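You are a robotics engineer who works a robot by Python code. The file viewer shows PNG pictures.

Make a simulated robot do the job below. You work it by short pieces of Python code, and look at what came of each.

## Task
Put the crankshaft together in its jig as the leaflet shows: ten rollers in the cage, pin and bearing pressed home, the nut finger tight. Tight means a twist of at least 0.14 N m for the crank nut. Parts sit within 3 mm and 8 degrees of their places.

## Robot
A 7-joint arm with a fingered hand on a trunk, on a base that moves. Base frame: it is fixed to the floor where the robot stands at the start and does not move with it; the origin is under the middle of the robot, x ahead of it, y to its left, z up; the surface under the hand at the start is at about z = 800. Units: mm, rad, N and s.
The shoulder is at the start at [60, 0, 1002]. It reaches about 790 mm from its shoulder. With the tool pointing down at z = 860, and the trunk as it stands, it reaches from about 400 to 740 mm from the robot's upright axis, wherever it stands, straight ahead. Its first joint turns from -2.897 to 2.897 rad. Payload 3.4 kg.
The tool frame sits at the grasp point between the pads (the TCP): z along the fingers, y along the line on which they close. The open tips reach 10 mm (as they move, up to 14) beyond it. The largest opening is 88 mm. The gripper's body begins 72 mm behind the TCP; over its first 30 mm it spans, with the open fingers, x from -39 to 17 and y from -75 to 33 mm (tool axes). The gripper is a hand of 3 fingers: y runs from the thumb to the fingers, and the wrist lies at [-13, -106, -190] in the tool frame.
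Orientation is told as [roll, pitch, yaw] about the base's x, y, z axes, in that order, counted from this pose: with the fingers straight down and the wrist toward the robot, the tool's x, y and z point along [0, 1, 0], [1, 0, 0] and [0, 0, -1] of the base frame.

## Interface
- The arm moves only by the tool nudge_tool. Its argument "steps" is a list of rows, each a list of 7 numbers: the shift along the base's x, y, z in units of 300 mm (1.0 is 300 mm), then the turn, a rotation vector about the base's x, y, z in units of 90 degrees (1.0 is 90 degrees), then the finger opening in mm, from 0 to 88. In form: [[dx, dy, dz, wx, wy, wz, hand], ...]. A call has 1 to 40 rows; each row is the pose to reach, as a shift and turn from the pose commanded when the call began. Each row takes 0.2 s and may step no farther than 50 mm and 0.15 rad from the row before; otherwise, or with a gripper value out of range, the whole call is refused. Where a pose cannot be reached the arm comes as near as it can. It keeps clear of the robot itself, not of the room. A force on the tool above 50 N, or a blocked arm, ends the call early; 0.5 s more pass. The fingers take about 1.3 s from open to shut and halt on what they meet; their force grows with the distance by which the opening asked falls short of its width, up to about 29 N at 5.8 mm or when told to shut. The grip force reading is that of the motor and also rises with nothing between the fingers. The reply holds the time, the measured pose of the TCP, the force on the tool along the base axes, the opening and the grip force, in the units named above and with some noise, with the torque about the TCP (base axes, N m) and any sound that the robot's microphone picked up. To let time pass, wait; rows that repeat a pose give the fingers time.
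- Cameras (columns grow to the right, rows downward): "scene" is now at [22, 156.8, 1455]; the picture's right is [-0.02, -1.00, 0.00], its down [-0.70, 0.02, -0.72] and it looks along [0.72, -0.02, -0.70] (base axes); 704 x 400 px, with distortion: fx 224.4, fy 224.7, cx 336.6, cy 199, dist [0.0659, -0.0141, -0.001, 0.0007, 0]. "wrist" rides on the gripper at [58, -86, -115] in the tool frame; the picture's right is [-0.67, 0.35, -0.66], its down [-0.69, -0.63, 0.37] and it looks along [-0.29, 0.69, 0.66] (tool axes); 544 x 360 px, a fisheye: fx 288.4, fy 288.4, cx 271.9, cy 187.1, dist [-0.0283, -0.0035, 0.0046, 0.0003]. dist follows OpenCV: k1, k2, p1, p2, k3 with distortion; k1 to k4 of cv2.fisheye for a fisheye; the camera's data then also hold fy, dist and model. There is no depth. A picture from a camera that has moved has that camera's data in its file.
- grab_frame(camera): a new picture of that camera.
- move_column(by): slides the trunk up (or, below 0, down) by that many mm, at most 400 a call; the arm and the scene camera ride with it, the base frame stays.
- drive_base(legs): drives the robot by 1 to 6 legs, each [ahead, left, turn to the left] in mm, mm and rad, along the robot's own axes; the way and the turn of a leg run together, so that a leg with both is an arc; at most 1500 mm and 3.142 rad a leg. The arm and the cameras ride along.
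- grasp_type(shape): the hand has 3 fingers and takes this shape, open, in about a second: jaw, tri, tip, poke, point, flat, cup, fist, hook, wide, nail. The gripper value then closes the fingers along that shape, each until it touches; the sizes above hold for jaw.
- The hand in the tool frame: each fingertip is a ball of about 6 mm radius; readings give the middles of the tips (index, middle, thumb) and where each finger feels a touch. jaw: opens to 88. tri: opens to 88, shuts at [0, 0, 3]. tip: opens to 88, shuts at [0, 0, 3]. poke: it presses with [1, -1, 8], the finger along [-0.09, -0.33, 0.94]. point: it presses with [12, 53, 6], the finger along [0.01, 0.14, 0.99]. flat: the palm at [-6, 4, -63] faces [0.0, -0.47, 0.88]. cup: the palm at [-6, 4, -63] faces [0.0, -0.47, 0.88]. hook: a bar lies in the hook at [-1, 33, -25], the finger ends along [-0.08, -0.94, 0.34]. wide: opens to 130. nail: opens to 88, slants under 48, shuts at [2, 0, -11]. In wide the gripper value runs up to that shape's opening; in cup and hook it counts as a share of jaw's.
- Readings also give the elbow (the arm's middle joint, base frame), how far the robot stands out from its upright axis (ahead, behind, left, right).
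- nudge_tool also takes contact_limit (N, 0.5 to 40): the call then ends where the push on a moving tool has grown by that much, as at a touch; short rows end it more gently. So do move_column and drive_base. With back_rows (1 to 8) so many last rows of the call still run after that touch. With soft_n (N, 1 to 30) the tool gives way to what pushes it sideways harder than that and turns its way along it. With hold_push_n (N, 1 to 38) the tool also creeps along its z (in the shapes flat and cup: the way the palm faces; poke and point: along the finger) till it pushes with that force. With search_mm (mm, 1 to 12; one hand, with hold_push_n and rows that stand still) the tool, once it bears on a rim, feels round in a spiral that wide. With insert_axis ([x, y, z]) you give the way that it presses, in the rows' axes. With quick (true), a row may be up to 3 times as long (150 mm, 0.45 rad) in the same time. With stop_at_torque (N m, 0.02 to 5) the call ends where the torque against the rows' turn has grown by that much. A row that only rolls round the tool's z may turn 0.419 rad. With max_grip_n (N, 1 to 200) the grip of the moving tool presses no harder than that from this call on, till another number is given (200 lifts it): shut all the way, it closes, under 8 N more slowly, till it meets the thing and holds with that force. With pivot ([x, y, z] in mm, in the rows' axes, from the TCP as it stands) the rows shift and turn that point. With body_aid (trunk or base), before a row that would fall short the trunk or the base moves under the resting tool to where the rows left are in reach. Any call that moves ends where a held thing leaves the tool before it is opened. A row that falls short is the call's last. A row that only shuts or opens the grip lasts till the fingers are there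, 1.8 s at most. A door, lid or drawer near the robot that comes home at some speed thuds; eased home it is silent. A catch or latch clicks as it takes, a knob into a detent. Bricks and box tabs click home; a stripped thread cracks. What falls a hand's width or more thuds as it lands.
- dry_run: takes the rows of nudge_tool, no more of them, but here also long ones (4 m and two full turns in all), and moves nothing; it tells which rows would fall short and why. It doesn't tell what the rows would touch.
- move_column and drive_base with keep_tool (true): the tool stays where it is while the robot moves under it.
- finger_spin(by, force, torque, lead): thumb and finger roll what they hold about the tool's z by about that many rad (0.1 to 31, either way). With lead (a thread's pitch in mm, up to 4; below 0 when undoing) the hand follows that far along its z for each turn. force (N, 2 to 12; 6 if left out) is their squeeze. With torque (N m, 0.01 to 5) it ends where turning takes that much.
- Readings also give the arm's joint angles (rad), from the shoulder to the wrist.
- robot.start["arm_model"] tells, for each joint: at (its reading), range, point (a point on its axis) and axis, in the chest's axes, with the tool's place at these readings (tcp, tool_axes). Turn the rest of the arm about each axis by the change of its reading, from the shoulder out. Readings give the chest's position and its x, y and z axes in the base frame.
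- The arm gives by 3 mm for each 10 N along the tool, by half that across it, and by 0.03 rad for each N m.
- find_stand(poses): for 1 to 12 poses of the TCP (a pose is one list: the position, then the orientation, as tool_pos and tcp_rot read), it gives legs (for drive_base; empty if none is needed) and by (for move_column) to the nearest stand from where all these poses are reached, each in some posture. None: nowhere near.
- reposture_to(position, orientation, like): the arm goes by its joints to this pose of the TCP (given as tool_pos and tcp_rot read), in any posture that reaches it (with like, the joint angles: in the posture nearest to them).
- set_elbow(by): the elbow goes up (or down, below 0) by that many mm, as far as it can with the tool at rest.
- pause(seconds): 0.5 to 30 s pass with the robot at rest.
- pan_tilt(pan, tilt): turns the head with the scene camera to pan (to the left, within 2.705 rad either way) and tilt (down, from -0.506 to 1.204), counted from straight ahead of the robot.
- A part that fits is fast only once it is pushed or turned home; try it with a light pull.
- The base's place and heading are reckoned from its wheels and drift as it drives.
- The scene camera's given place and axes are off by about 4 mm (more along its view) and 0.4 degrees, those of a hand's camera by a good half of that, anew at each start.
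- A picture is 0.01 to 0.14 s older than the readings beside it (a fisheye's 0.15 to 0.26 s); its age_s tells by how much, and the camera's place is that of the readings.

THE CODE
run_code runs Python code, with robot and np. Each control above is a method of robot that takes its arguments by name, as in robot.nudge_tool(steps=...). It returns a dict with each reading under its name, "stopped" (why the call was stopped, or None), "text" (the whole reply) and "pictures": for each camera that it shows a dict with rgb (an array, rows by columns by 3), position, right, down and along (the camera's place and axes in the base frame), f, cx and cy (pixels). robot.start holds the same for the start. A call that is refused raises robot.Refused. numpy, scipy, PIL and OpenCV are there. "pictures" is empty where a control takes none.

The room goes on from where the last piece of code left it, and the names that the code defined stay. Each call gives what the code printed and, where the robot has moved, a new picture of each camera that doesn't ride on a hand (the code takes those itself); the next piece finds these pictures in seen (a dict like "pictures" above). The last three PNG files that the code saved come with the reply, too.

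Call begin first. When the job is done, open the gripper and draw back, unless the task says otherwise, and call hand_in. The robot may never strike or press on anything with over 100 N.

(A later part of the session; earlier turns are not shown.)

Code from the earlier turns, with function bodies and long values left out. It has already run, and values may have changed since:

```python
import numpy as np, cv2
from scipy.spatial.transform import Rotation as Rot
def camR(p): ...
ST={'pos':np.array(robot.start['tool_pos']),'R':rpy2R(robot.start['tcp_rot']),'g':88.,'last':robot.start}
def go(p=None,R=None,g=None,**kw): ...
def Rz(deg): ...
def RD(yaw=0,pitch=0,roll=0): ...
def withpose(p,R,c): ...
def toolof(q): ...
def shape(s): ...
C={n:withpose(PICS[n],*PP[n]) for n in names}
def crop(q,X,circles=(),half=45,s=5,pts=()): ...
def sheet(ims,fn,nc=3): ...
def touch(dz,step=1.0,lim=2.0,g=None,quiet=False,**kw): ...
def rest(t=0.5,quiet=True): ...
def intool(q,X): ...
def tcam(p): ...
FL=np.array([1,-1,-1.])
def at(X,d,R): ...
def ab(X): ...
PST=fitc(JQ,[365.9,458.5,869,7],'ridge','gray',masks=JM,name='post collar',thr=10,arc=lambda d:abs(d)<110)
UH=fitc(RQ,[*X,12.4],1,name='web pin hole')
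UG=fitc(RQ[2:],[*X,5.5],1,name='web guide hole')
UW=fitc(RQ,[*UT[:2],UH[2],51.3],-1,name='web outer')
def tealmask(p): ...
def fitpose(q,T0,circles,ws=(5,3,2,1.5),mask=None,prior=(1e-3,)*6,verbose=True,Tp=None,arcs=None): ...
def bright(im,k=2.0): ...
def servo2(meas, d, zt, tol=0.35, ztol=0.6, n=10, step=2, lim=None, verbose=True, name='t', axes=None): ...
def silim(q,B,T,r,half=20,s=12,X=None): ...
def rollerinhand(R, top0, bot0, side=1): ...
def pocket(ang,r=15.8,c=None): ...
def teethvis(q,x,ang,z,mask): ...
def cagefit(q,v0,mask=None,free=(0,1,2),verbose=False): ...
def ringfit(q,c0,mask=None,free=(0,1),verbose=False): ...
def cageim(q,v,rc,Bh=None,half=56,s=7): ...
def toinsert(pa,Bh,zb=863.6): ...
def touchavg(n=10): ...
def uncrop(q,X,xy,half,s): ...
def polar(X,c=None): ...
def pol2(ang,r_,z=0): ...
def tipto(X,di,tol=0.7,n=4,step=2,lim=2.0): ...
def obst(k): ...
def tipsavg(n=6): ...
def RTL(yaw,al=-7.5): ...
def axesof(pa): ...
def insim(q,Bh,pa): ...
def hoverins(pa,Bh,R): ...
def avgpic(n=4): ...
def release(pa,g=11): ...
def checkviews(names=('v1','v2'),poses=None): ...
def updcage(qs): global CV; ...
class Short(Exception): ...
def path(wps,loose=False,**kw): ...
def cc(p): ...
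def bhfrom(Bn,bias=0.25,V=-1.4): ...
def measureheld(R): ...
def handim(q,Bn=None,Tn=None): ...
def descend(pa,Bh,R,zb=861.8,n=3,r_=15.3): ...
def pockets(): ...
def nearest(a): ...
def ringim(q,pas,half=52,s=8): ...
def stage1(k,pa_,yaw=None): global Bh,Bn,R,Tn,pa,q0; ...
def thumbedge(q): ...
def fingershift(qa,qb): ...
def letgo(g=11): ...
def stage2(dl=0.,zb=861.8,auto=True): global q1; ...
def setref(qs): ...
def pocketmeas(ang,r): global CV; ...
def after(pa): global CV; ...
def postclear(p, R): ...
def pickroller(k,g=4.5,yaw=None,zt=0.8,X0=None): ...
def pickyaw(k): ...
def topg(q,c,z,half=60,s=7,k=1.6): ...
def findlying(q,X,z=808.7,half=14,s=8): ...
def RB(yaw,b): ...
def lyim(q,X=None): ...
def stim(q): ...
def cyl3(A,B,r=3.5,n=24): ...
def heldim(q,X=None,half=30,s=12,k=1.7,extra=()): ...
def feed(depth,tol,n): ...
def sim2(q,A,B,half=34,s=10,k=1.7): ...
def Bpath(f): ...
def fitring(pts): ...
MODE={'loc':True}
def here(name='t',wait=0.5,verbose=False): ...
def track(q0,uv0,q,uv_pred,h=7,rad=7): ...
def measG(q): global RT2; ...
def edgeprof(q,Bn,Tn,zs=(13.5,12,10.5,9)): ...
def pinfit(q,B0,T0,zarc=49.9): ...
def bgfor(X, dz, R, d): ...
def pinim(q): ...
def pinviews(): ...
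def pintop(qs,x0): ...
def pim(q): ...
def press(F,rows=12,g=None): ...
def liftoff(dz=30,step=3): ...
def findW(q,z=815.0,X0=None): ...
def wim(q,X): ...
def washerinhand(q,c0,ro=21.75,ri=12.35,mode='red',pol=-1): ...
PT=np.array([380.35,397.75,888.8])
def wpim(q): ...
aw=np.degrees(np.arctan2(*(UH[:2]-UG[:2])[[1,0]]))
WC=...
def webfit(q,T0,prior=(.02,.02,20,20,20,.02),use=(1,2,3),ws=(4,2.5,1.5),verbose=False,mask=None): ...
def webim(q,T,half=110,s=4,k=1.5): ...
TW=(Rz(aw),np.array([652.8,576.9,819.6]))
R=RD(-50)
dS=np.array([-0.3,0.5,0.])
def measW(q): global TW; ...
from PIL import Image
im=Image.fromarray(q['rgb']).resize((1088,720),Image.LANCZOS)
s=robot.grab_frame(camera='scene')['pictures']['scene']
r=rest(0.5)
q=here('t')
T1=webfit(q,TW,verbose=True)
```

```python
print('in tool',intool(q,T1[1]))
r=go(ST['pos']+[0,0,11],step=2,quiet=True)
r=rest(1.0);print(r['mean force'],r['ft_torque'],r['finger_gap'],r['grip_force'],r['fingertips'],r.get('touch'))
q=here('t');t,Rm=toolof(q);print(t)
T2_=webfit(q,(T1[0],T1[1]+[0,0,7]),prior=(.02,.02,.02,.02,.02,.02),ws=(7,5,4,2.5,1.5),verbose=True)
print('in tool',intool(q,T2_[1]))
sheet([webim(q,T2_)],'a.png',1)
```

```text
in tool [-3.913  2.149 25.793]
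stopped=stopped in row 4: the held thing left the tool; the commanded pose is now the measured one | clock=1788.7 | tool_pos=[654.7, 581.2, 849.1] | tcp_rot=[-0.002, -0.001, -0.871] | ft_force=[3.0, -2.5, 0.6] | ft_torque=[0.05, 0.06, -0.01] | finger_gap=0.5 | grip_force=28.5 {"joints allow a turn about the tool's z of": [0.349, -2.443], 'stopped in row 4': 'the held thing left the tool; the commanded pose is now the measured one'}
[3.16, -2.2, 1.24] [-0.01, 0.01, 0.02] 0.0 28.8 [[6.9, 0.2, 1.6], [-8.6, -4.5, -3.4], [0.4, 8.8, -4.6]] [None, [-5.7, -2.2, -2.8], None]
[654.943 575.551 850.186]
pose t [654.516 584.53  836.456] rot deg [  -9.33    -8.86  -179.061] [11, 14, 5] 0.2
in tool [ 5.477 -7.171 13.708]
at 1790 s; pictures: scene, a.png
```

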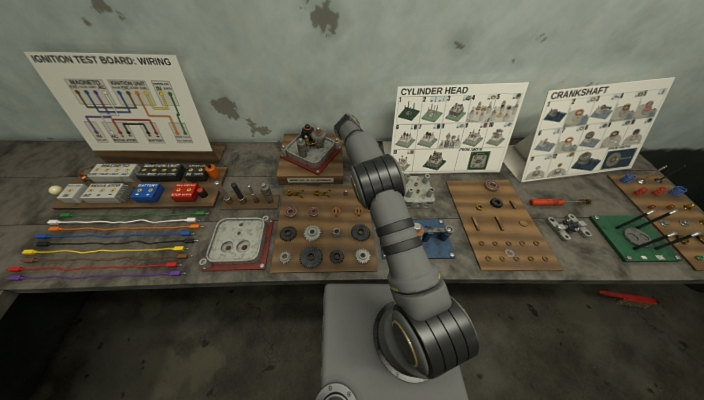

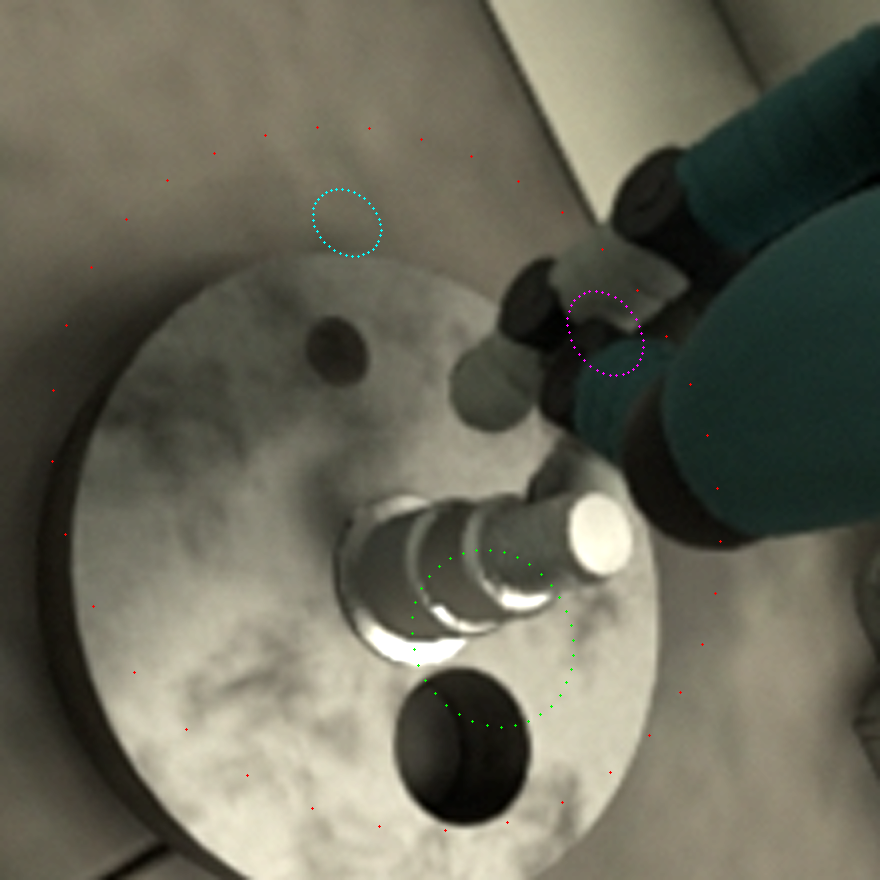

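```python
r=go(ST['pos']+ST['R']@np.array([7,0,0.]),step=2,quiet=True)
r=go(None,None,46,hold=1,quiet=True)
r=rest(0.5);print(r['mean force'],r['fingertips'],r.get('touch'))
r=go(ST['pos']+[0,0,28],step=5,quiet=True)
q=here('t');t,Rm=toolof(q);print(t)
Image.fromarray(bright(q['rgb'],1.4)).resize((1088,720),Image.LANCZOS).save('b.png')
best=None
for dx in(-14,-10,-6):
  for dy in(-12,-8,-4):
    T=webfit(q,(TW[0],TW[1]+[dx,dy,0]),ws=(9,6,4,2.5,1.5));print(T[1],np.degrees(Rot.from_matrix(T[0]).as_rotvec()[2]))
sheet([webim(q,T)],'a.png',1)
```

```text
[0.19, 0.18, -0.2] [[6.6, 29.2, 4.6], [-6.8, 29.0, 3.6], [0.2, -30.5, 2.8]] None
[658.69  582.64  878.722]
[643.201 569.867 819.6  ] -178.7824812090102
[643.186 569.851 819.6  ] -178.6954890149844
[638.218 582.485 819.607] -178.40775205338633
[643.138 570.068 819.6  ] -178.14334453333822
[641.533 574.057 819.6  ] -168.88714695373434
[639.369 575.361 819.601] -166.76509150580048
[643.336 569.79  819.599] -178.59939776906714
[641.369 573.678 819.6  ] -169.87109517743548
[643.272 574.52  819.6  ] -168.08590014901864
at 1796 s; pictures: scene, b.png, a.png
```

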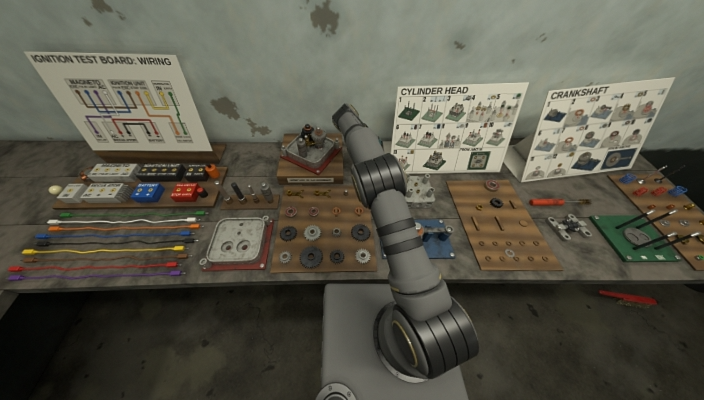

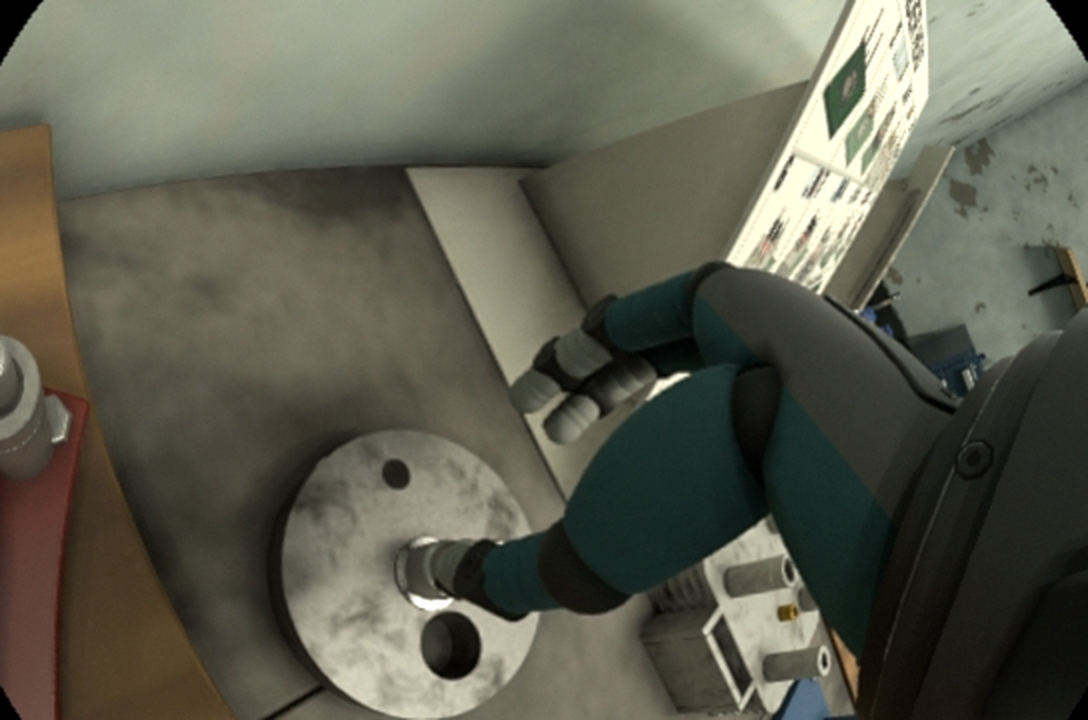

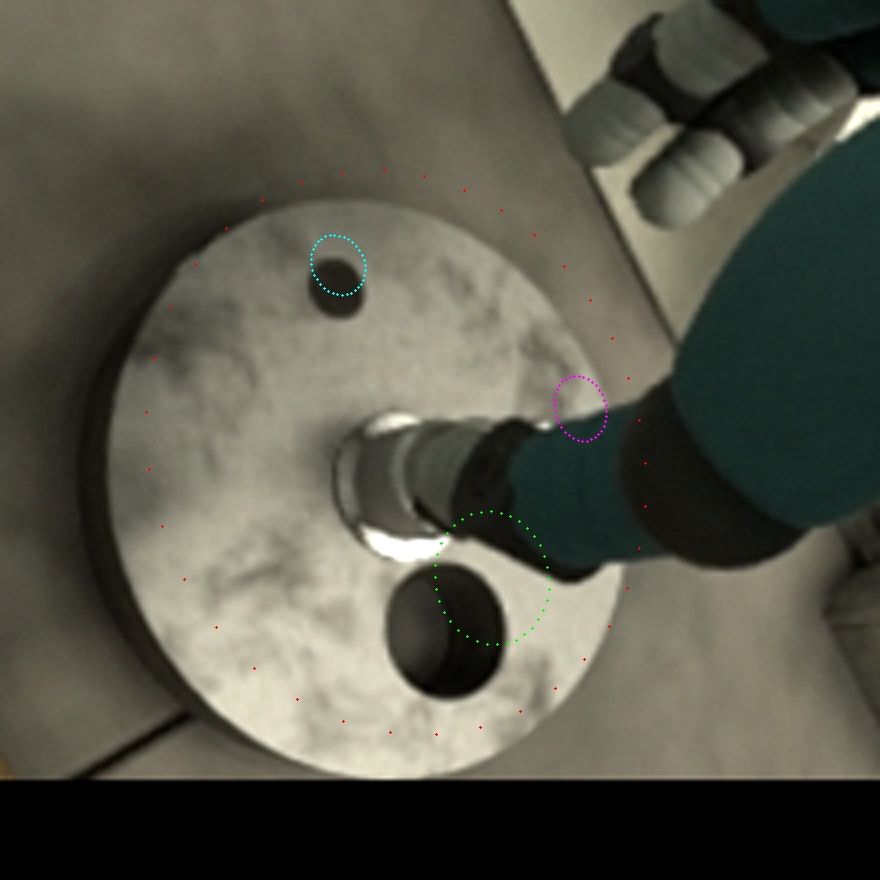

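```python
TW=(Rz(-178.4),np.array([638.2,582.5,819.6]))
X=measW(q);print(X,ab(X));ims=[webim(q,TW,s=3)]
dS=np.array([-0.3,0.6,0])
q,X,e,ok=servo2(measW,dS,876,tol=0.8,ztol=1.5,n=3,step=10)
q,X,e,ok=servo2(measW,dS,833.5,tol=0.5,ztol=0.7,n=6,step=4,lim=4)
ims.append(webim(q,TW,s=3));sheet(ims,'a.png',2);r=rest();print(r['mean force'],r['fingertips'],r.get('touch'))
```

```text
[638.21  582.483 819.607] [749.904 429.234 819.607]
  err [-20.65   0.53  -2.62];  err [ 0.05 -0.4   0.5 ]; ok
  err [  0.07  -0.42 -42.  ];  err [-0.58  1.28  0.66];  err [-0.77  1.3   0.84];  err [-0.04 -2.01 -1.99];  err [ 0.25 -0.72  0.79];  err [-0.29  1.19 -0.3 ];  err [0.78 0.18 0.83]; not reached
[-0.56, 0.17, -0.24] [[6.6, 29.2, 4.6], [-6.8, 29.0, 3.6], [0.2, -30.5, 2.8]] None
at 1808 s; pictures: scene, a.png
```

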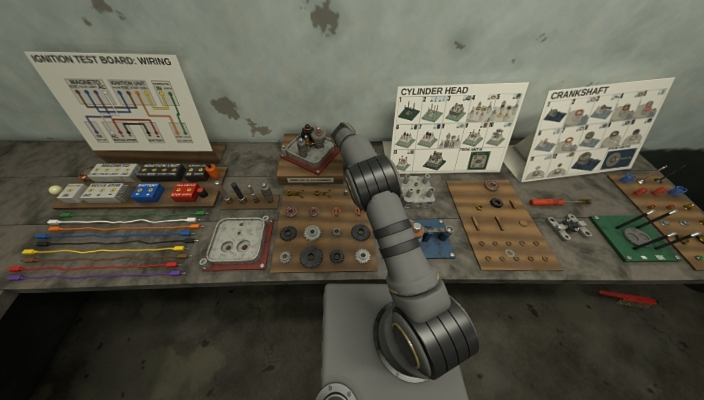

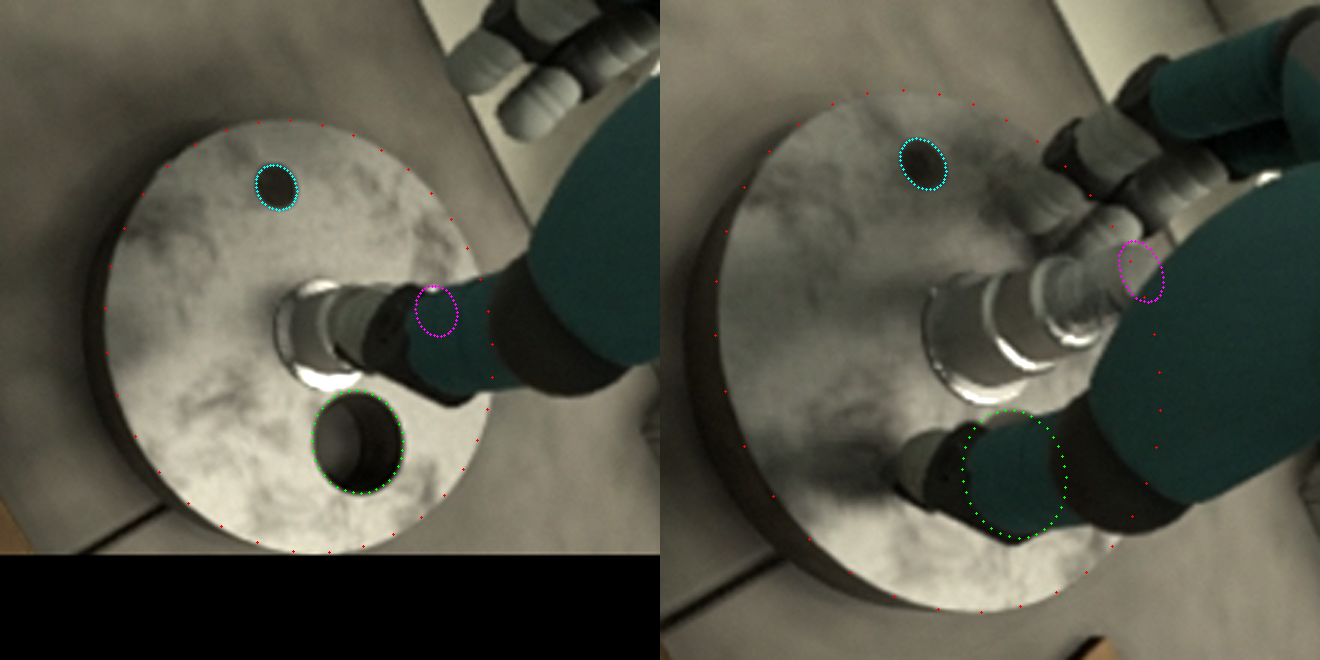

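```python
r=go(None,None,28,hold=1,quiet=True)
def measW2(q):
    global TW
    T=webfit(q,TW,use=(0,1,2),ws=(3,2,1.5));TW=(T[0],np.r_[T[1][:2],819.6]);return T[1]
q,X,e,ok=servo2(measW2,dS,833.5,tol=0.6,ztol=0.9,n=4,step=4,lim=4)
def st(t=0.5):
    r=rest(t);print('F',r['mean force'],'tq',r['ft_torque'],'gap',r['finger_gap'],'grip',r['grip_force'],r['fingertips'],r.get('touch'));return r
r=go(None,None,19,hold=1,quiet=True);st()
r=go(None,None,15.5,hold=1,quiet=True);st()
q=here('t');T1=webfit(q,TW,use=(0,1,2),verbose=True);print(intool(q,T1[1]))
sheet([webim(q,T1)],'a.png',1)
```

```text
err [ 0.61 -0.35  0.83];  err [ 0.67 -0.39 -2.32];  err [-1.03  1.45  0.61];  err [-0.02  0.69 -0.4 ];  err [ 0.06 -0.29  1.1 ]; not reached
F [0.21, 0.01, 0.3] tq [0.0, 0.0, 0.04] gap 16.3 grip 0.1 [[7.1, 15.1, 3.2], [-7.1, 16.1, 3.7], [0.0, -16.1, 3.0]] None
F [1.4, -1.22, -0.48] tq [0.01, 0.02, 0.04] gap 17.7 grip 0.1 [[7.3, 14.1, 3.6], [-7.5, 13.9, 2.8], [-0.5, -15.5, 2.1]] [[4.5, 9.7, 3.0], [-4.3, 10.1, 3.1], None]
pose t [638.45  583.529 819.59 ] rot deg [   0.019   -0.009 -178.403] [48, 42, 72] 0.14
[-0.273  0.256 12.496]
at 1819 s; pictures: scene, a.png
```

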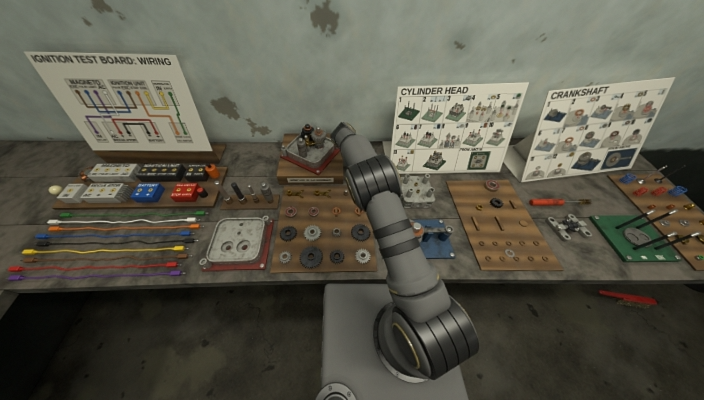

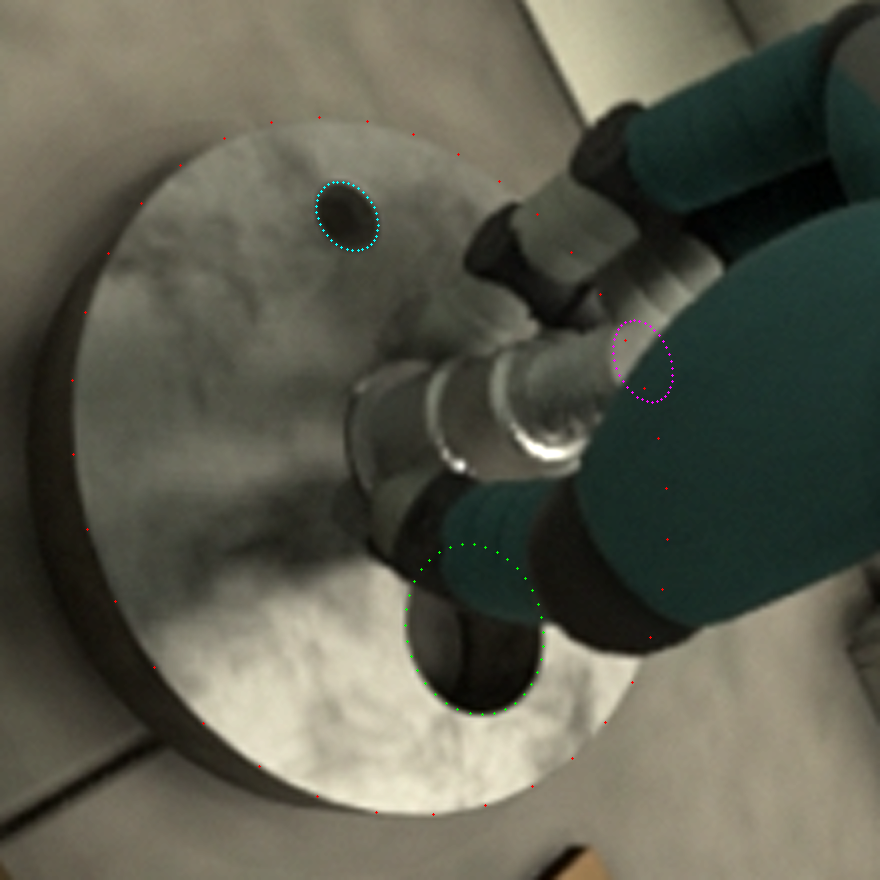

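```python
r=go(None,None,12,hold=2,quiet=True);st();st()
q=here('t');T1=webfit(q,TW,use=(0,1,2),verbose=True);print(intool(q,T1[1]))
```

```text
F [1.5, 0.22, -0.49] tq [0.02, -0.01, -0.02] gap 14.9 grip 17.9 [[6.9, 13.2, 3.2], [-8.1, 13.8, 2.7], [-0.1, -11.7, 1.4]] [[5.5, 8.6, 2.9], [-5.7, 10.2, 2.7], [0.0, -8.2, 1.9]]
F [0.79, 0.04, 0.24] tq [-0.03, -0.03, -0.01] gap 13.6 grip 10.9 [[8.1, 12.3, 3.4], [-7.3, 12.4, 2.7], [-0.1, -11.7, 1.4]] [[4.7, 10.2, 2.9], [-5.3, 10.2, 3.8], [0.3, -8.4, 1.7]]
pose t [638.489 583.093 819.594] rot deg [   0.02    -0.009 -178.287] [49, 47, 72] 0.13
[-0.659  0.62  12.803]
at 1822 s; pictures: scene
```

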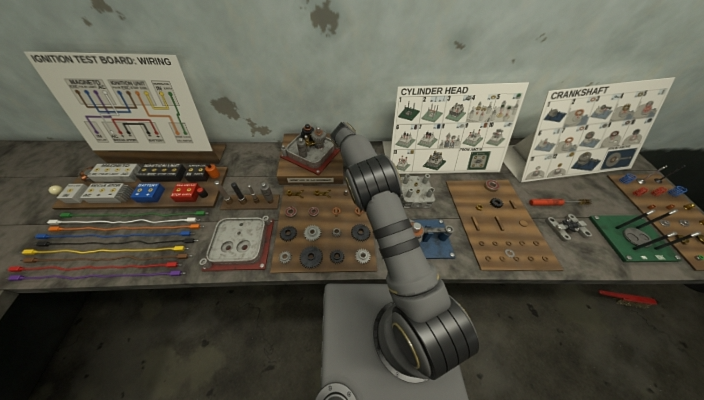

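```python
r=go(ST['pos']+[0,0,9],step=1.5,quiet=True);st(1.0)
def webhand(q,T0,verbose=True):
    T=webfit(tcam(q),T0,prior=(.02,.02,.02,.02,.02,.02),use=(0,1,2),ws=(5,4,2.5,1.5))
    if verbose:print('web in tool',(T[1]*FL).round(2),'tilt deg',np.degrees(T[0][:2,2]).round(2),'yaw',np.degrees(np.arctan2(T[0][1,0],T[0][0,0])).round(2))
    return T
t,Rm=toolof(q);Fm=np.diag(FL);TH=(Fm@Rm.T@T1[0],Fm@Rm.T@(T1[1]-t));TH0=TH
webhand(q,TH)
q=here('t');print(toolof(q)[0]);TH=webhand(q,TH)
sheet([webim(tcam(q),TH)],'a.png',1)
```

```text
F [0.81, 2.38, -2.84] tq [-0.02, -0.01, -0.02] gap 11.8 grip 4.2 [[6.7, 11.1, 3.2], [-7.3, 12.2, 2.8], [-0.1, -11.7, 1.4]] [[5.1, 7.4, 4.3], [-5.0, 9.0, 7.7], [0.0, -8.7, 1.9]]
web in tool [-0.69  0.62 12.9 ] tilt deg [-0.41 -0.42] yaw 141.58
[639.078 582.486 842.233]
web in tool [-0.06 -2.72 13.65] tilt deg [ 5.92 -1.32] yaw 144.04
at 1825 s; pictures: scene, a.png
```

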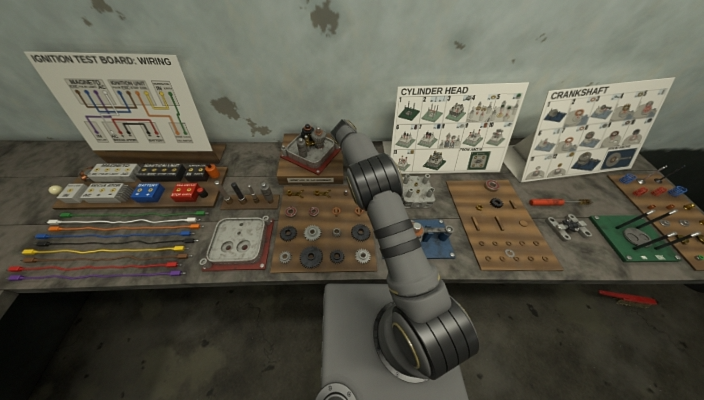

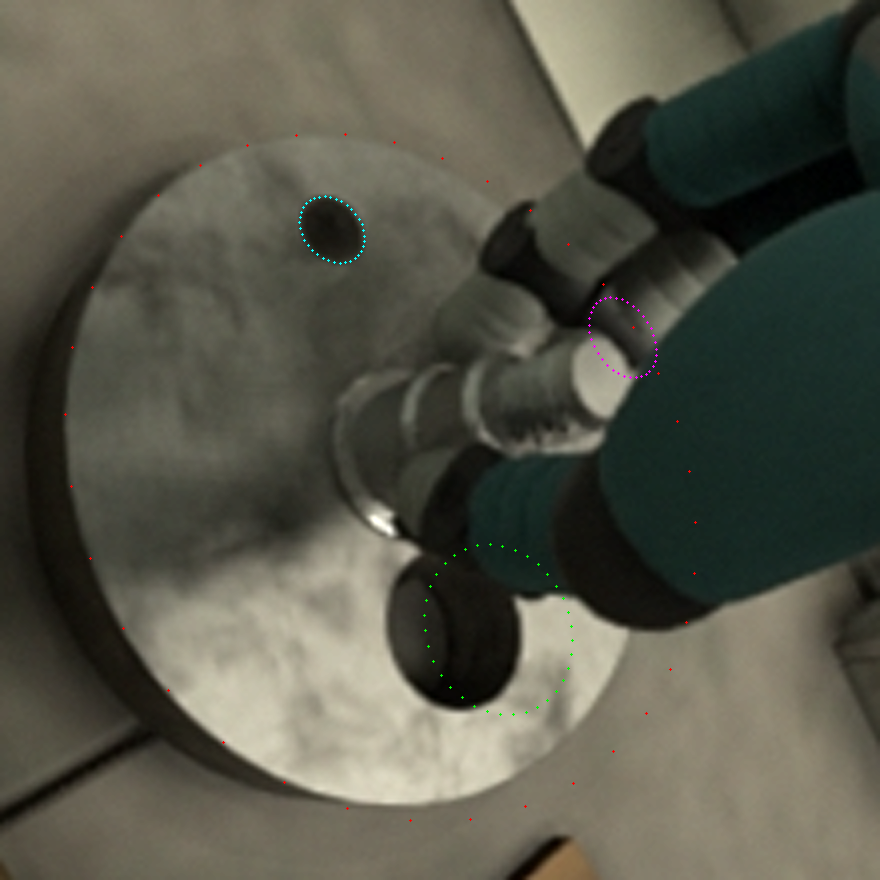

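```python
r=go(None,None,46,hold=1,quiet=True)
r=go(ST['pos']+[0,0,70],step=8,quiet=True)
q=here('w1');X=measW2(q);print(X,ab(X))
r=shape('wide');print(r['text'])
for g in(130,118,103,95):
    go(None,None,g,hold=2,quiet=True);st()
go(None,None,118,hold=1,quiet=True)
q=here('w2');
Image.fromarray(bright(q['rgb'],1.4)).resize((1088,720),Image.LANCZOS).save('b.png')
Image.fromarray(topg(C['w1'],X[:2],800,half=130,s=4)).save('a.png')
```

```text
[637.902 582.322 819.607] [749.569 429.144 819.607]
clock: 1830.2
tool_pos: [637.3, 588.9, 912.9]
tcp_rot: [-0.001, 0.001, -0.87]
ft_force: [1.1, -0.5, 0.1]
ft_torque: [-0.01, -0.03, -0.01]
finger_gap: 127.8
grip_force: 0.1
shape: wide
fingertips: [[4.5, 70.4, -12.4], [-8.6, 67.7, -8.8], [-0.4, -69.4, -12.3]]
joint angles: [-0.424, 0.871, -0.284, 1.066, -0.459, 1.114, 1.527]
elbow: [279.6, 539.8, 1174.6]
trunk travel left (down, up): [-505.0, 85.0]
robot x, y, heading: [45.3, 402.9, 0.218]
stands out: [669.0, 277.0, 281.0, 277.0]
chest position: [40.0, 403.8, 1032.4]
chest axes: [[0.9758, 0.2189, -0.0001], [-0.2189, 0.9758, -0.0008], [-0.0001, 0.0008, 1.0]]
head pan, tilt: [0.0, 0.949]
F [-0.03, -0.21, 0.19] tq [-0.01, 0.03, 0.03] gap 129.1 grip 0.0 [[4.5, 70.4, -12.4], [-8.6, 70.7, -10.9], [0.1, -70.2, -13.0]] None
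F [-0.71, -0.46, -0.01] tq [0.01, -0.03, -0.03] gap 117.3 grip 0.0 [[5.2, 64.9, -6.5], [-9.6, 65.0, -6.1], [0.0, -64.8, -6.9]] None
F [0.28, -0.03, -0.03] tq [-0.02, -0.03, 0.03] gap 103.2 grip 0.0 [[5.4, 56.4, -2.1], [-8.7, 58.1, -1.5], [-0.1, -57.7, -3.3]] None
F [-0.53, -0.38, -0.07] tq [-0.03, -0.01, 0.01] gap 96.8 grip 0.1 [[5.6, 52.9, -0.4], [-9.2, 54.4, 0.8], [0.1, -53.5, -1.5]] None
at 1839 s; pictures: scene, b.png, a.png
```

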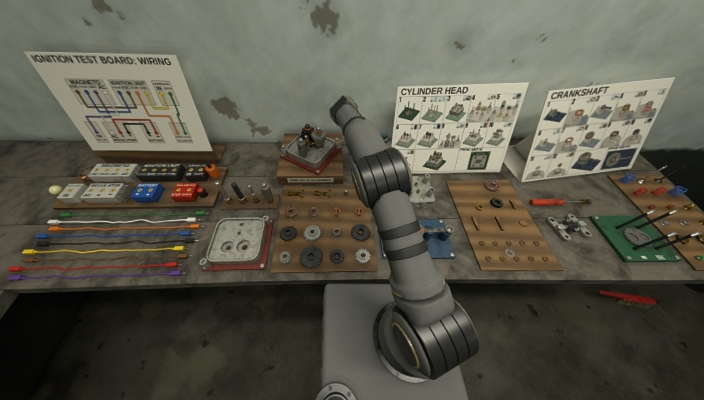

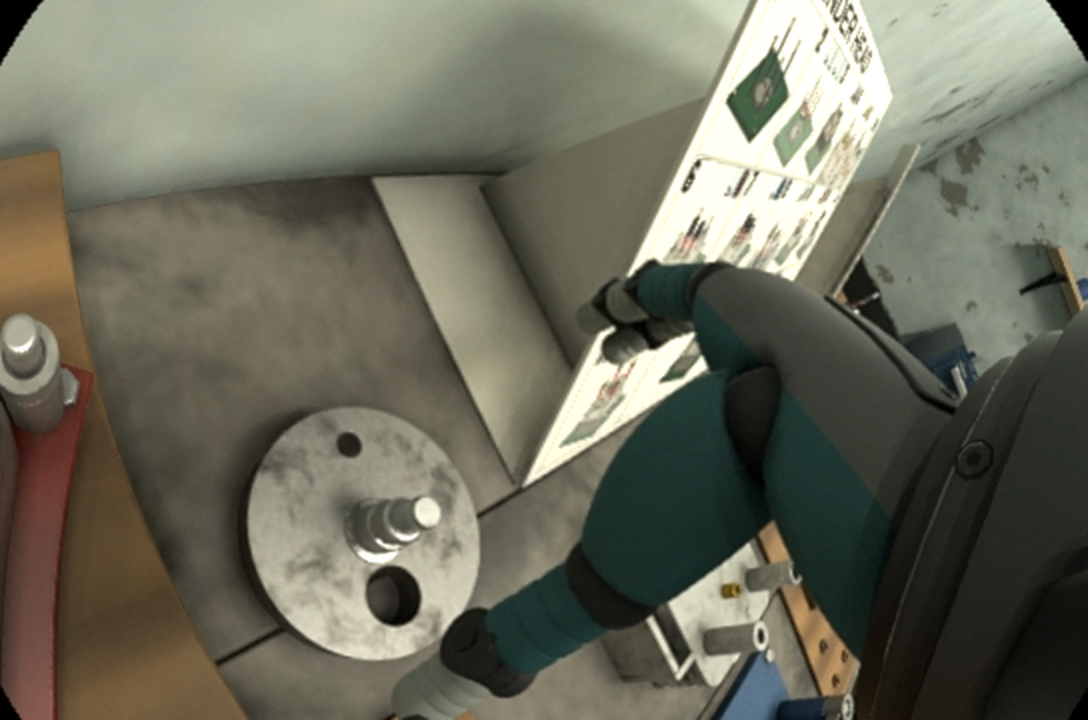

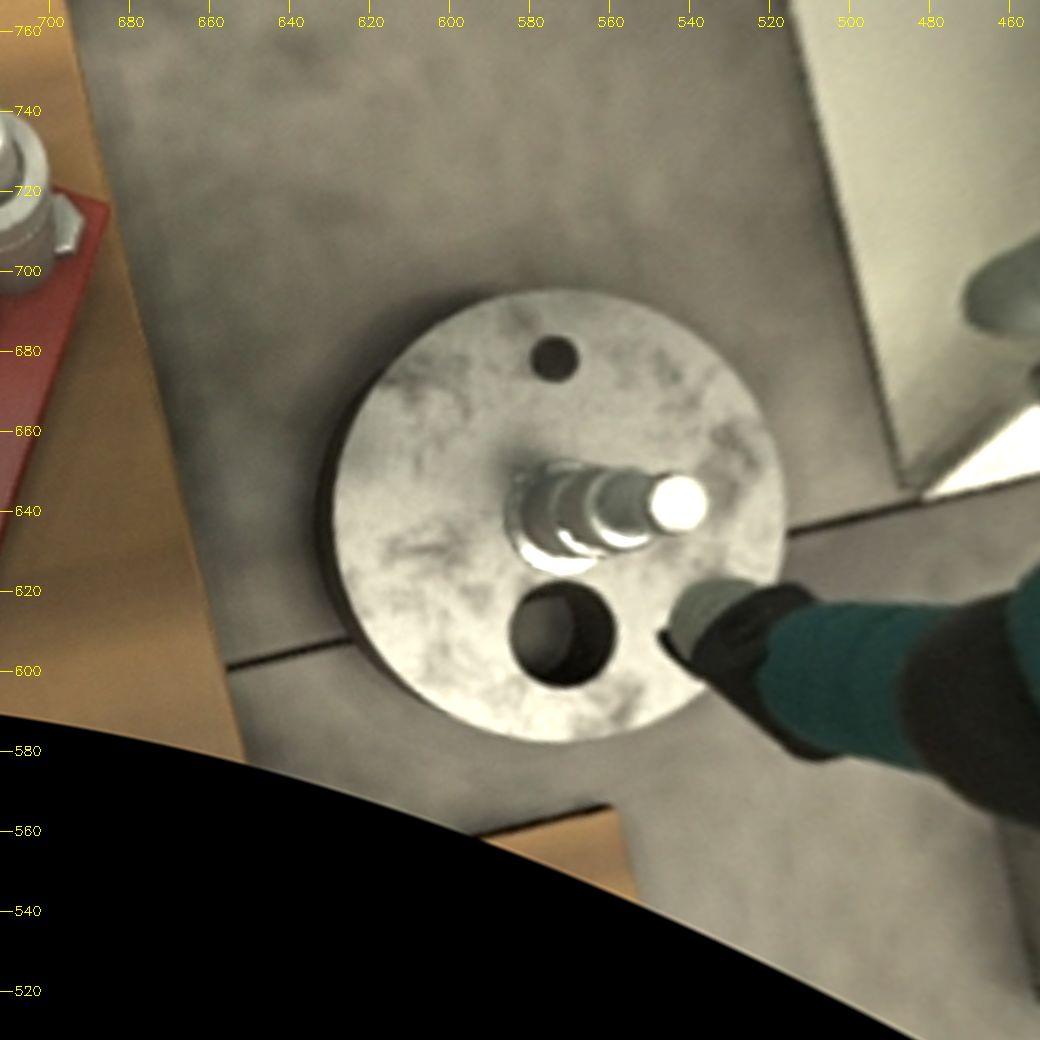

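```python
dWd=np.array([-1.4,0,0]);Rw=RD(-35)
go(np.r_[at(TW[1],dWd,Rw)[:2],905],Rw,120,step=10,astep=0.08,quiet=True)
q=here('t');T=webfit(q,TW,use=(0,1,2),ws=(9,6,4,2.5,1.5));TW=(T[0],np.r_[T[1][:2],819.6]);print(T[1]);ims=[webim(q,TW,s=3)]
q,X,e,ok=servo2(measW2,dWd,835,tol=1.0,ztol=1.5,n=3,step=5,lim=3)
ims.append(webim(q,TW,s=3));sheet(ims,'a.png',2);st()
Image.fromarray(bright(q['rgb'],1.4)).resize((1088,720),Image.LANCZOS).save('b.png')
```

```text
[638.334 582.089 819.604]
  err [  2.05  -1.19 -71.18];  err [0.1  0.09 0.14]; ok
F [-0.33, 0.38, 0.09] tq [-0.02, 0.0, -0.01] gap 119.7 grip 0.0 [[5.3, 65.2, -7.2], [-9.1, 66.4, -7.2], [0.6, -66.4, -8.2]] None
at 1846 s; pictures: scene, a.png, b.png
```

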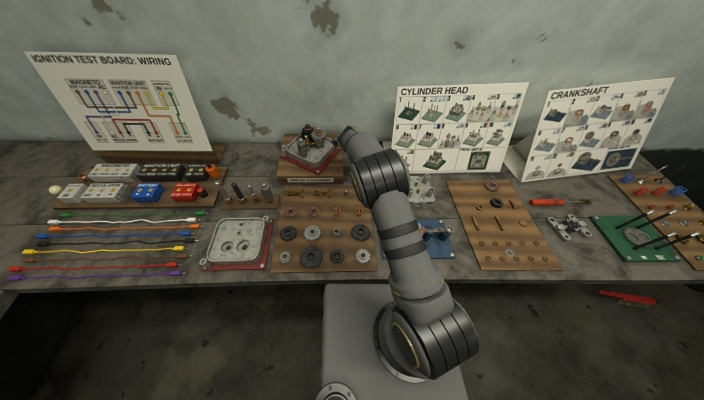

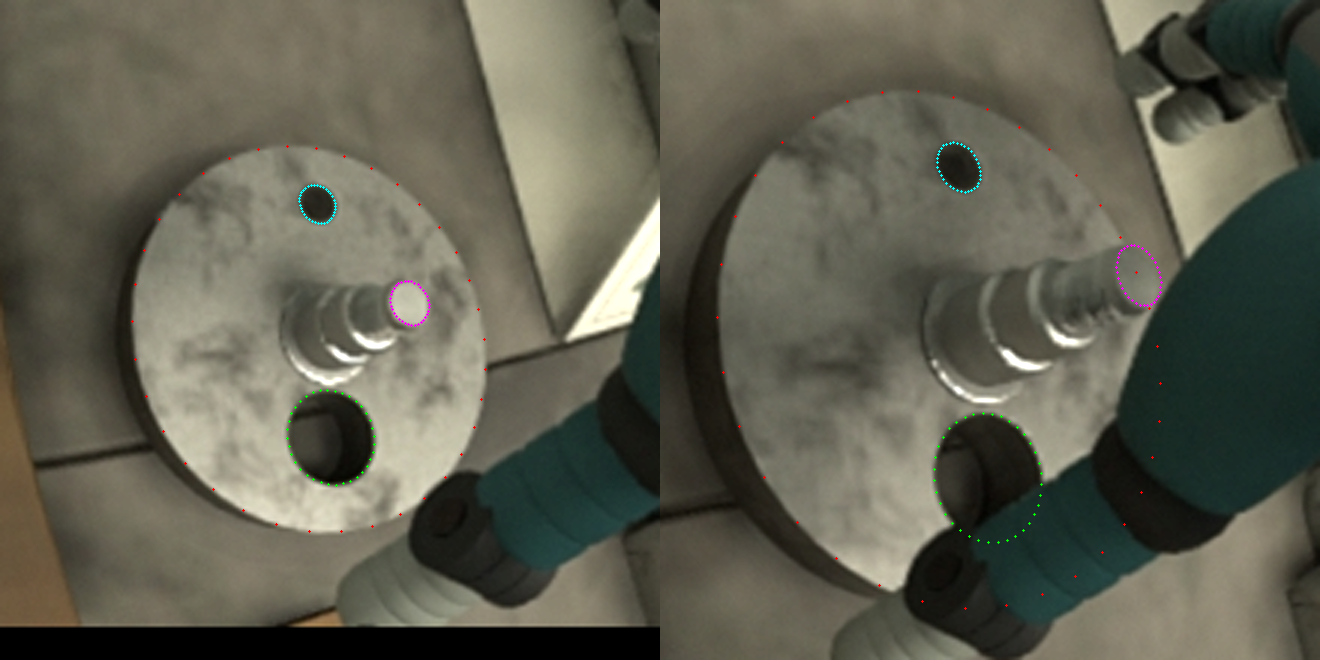

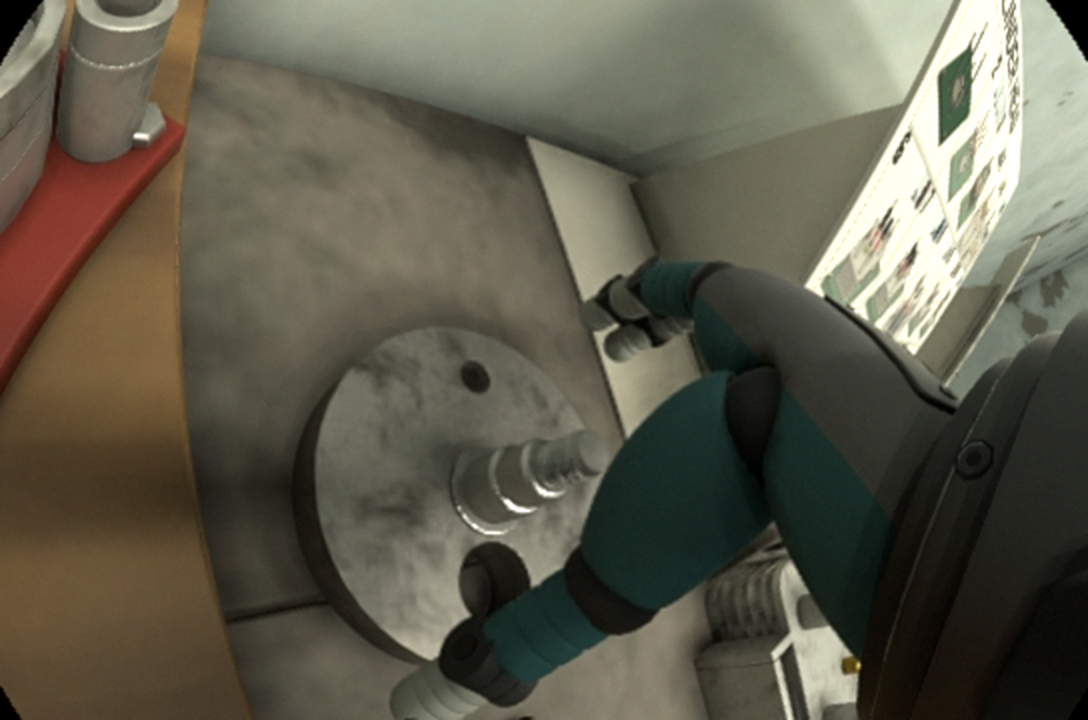

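```python
r=touch(14,step=2,lim=2.0)
q=here('t');X=measW2(q);print(toolof(q)[0],intool(q,X))
if not r['stopped']:
    r=touch(13,step=1.5,lim=2.0)
    q=here('t');X=measW2(q);print(toolof(q)[0],intool(q,X))
st()
Image.fromarray(bright(q['rgb'],1.4)).resize((1088,720),Image.LANCZOS).save('b.png');sheet([webim(q,TW,s=3,half=130)],'a.png',1)
```

```text
stopped=None | clock=1847.7 | tool_pos=[638.8, 588.9, 821.6] | tcp_rot=[-0.001, 0.004, -0.612] | ft_force=[-0.5, 0.1, 0.3] | ft_torque=[0.02, -0.01, 0.0] | finger_gap=119.7 | grip_force=0.0 {"joints allow a turn about the tool's z of": [0.698, -2.269]}
[640.598 584.285 821.821] [-2.294 -0.714  2.215]
stopped=None | clock=1850.4 | tool_pos=[638.7, 589.3, 809.3] | tcp_rot=[-0.001, 0.004, -0.612] | ft_force=[0.0, -0.2, -0.8] | ft_torque=[0.01, 0.01, 0.02] | finger_gap=119.7 | grip_force=0.0 {"joints allow a turn about the tool's z of": [0.698, -2.269]}
[639.714 584.286 808.139] [ -2.242  -1.408 -11.464]
F [0.28, -0.13, 0.03] tq [-0.03, 0.01, -0.02] gap 119.7 grip 0.1 [[5.3, 65.2, -7.2], [-9.1, 66.4, -7.2], [0.6, -66.4, -8.2]] None
at 1851 s; pictures: scene, b.png, a.png
```

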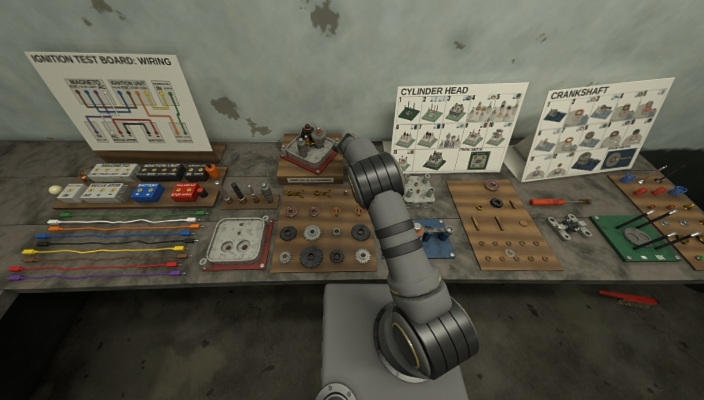

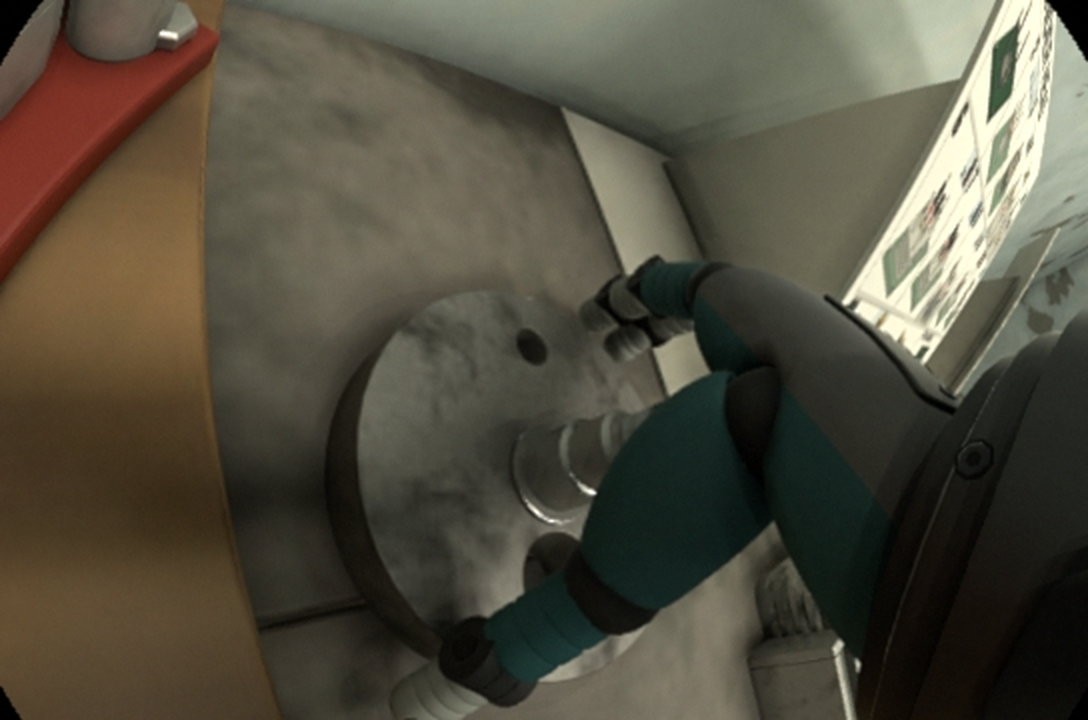

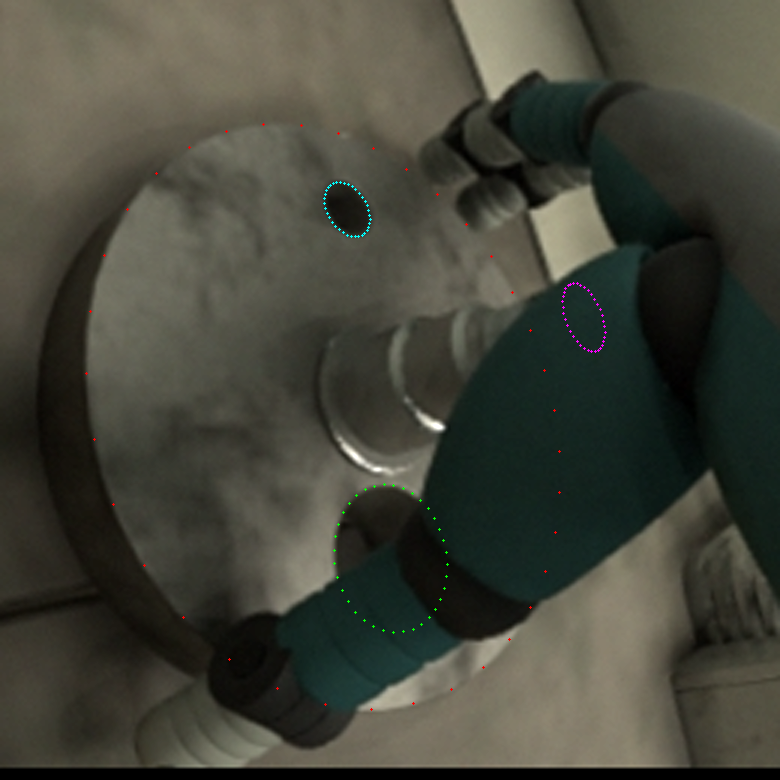

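```python
go(None,None,110,hold=1,quiet=True)
q,X,e,ok=servo2(measW2,dWd,808,tol=0.7,ztol=1.0,n=3,step=3,lim=3)
for g in(103,99,92):
    go(None,None,g,hold=2,quiet=True);st()
q=here('t');T1=webfit(q,TW,use=(0,1,2),verbose=True);print(intool(q,T1[1]))
sheet([webim(q,T1,s=3,half=130)],'a.png',1)
```

```text
err [-1.6   0.16 -0.25];  err [0.08 0.51 0.79]; ok
F [-2.41, 0.56, 1.42] tq [-0.07, -0.07, 0.1] gap 104.5 grip 10.1 [[5.7, 57.1, -3.3], [-9.5, 57.0, -0.5], [-0.4, -56.9, -2.4]] [[4.9, 53.2, -12.1], [-8.0, 51.5, 0.0], [0.0, -51.2, -11.0]]
F [-1.5, 0.22, 2.05] tq [0.01, -0.02, 0.06] gap 102.1 grip 21.5 [[5.2, 55.4, -2.4], [-8.7, 55.8, -0.6], [0.5, -55.4, -1.7]] [[5.9, 53.3, -11.5], [-8.7, 51.7, -0.5], [0.5, -51.3, -11.3]]
F [-3.28, 0.37, 3.68] tq [0.09, 0.16, 0.1] gap 101.1 grip 29.0 [[5.6, 57.7, -3.0], [-8.7, 55.8, -0.6], [0.0, -53.6, -0.6]] [[6.5, 53.3, -10.5], [-7.4, 52.4, -1.1], [1.2, -50.3, -9.9]]
pose t [637.713 583.029 819.611] rot deg [   0.038   -0.017 -178.207] [34, 19, 72] 0.13
[ -0.319   1.466 -10.483]
at 1860 s; pictures: scene, a.png
```

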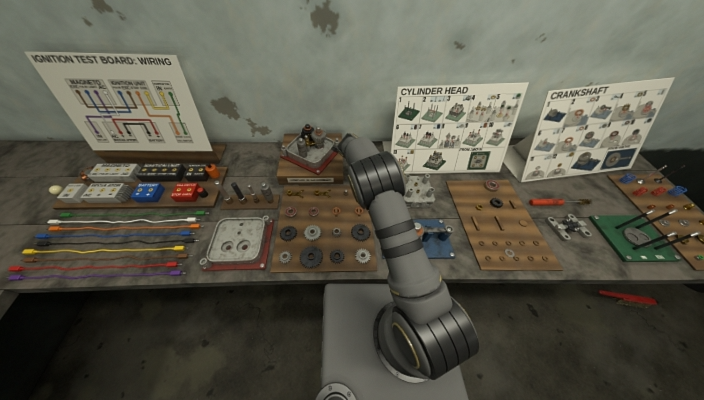

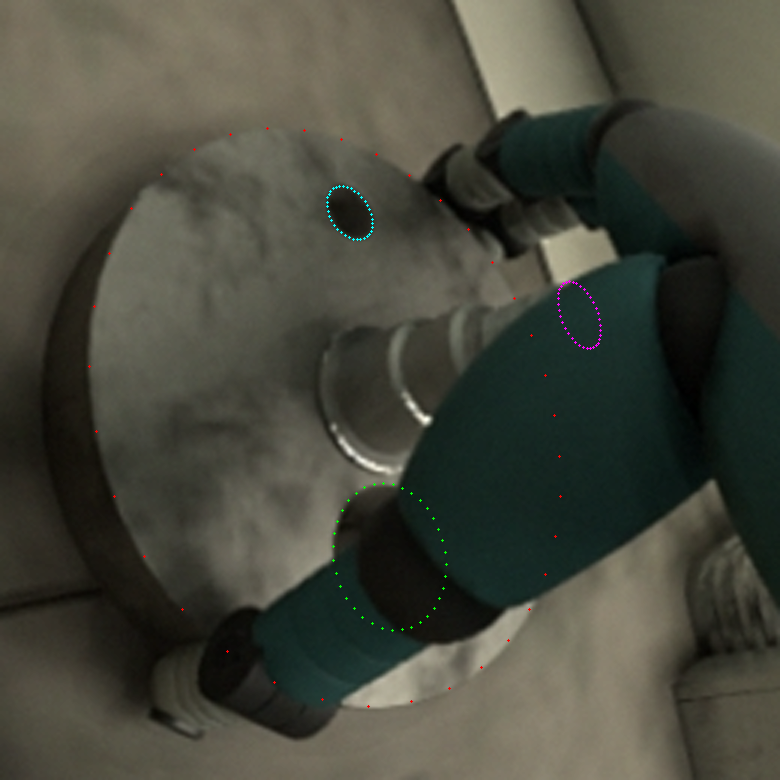

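```python
t,Rm=toolof(q);TH=(Fm@Rm.T@T1[0],Fm@Rm.T@(T1[1]-t));TH0=TH
webhand(q,TH)
r=go(ST['pos']+[0,0,12],step=1.5,quiet=True);st(1.0)
q=here('t');print(toolof(q)[0]);TH=webhand(q,TH)
sheet([webim(tcam(q),TH,s=3,half=130)],'a.png',1)
```

```text
web in tool [ -0.15   1.08 -10.85] tilt deg [-0.35  0.57] yaw 126.73
F [0.37, -0.36, -9.66] tq [0.13, 0.2, 0.03] gap 97.7 grip 28.6 [[5.5, 54.7, -1.5], [-9.2, 54.9, 0.0], [-0.6, -54.8, -1.0]] [[4.8, 51.9, -6.3], [-7.9, 52.1, 0.9], [-0.1, -52.4, -1.8]]
[638.039 584.624 816.704]
web in tool [-0.12 -0.59 -5.53] tilt deg [-0.38  3.99] yaw 126.44
at 1863 s; pictures: scene, a.png
```

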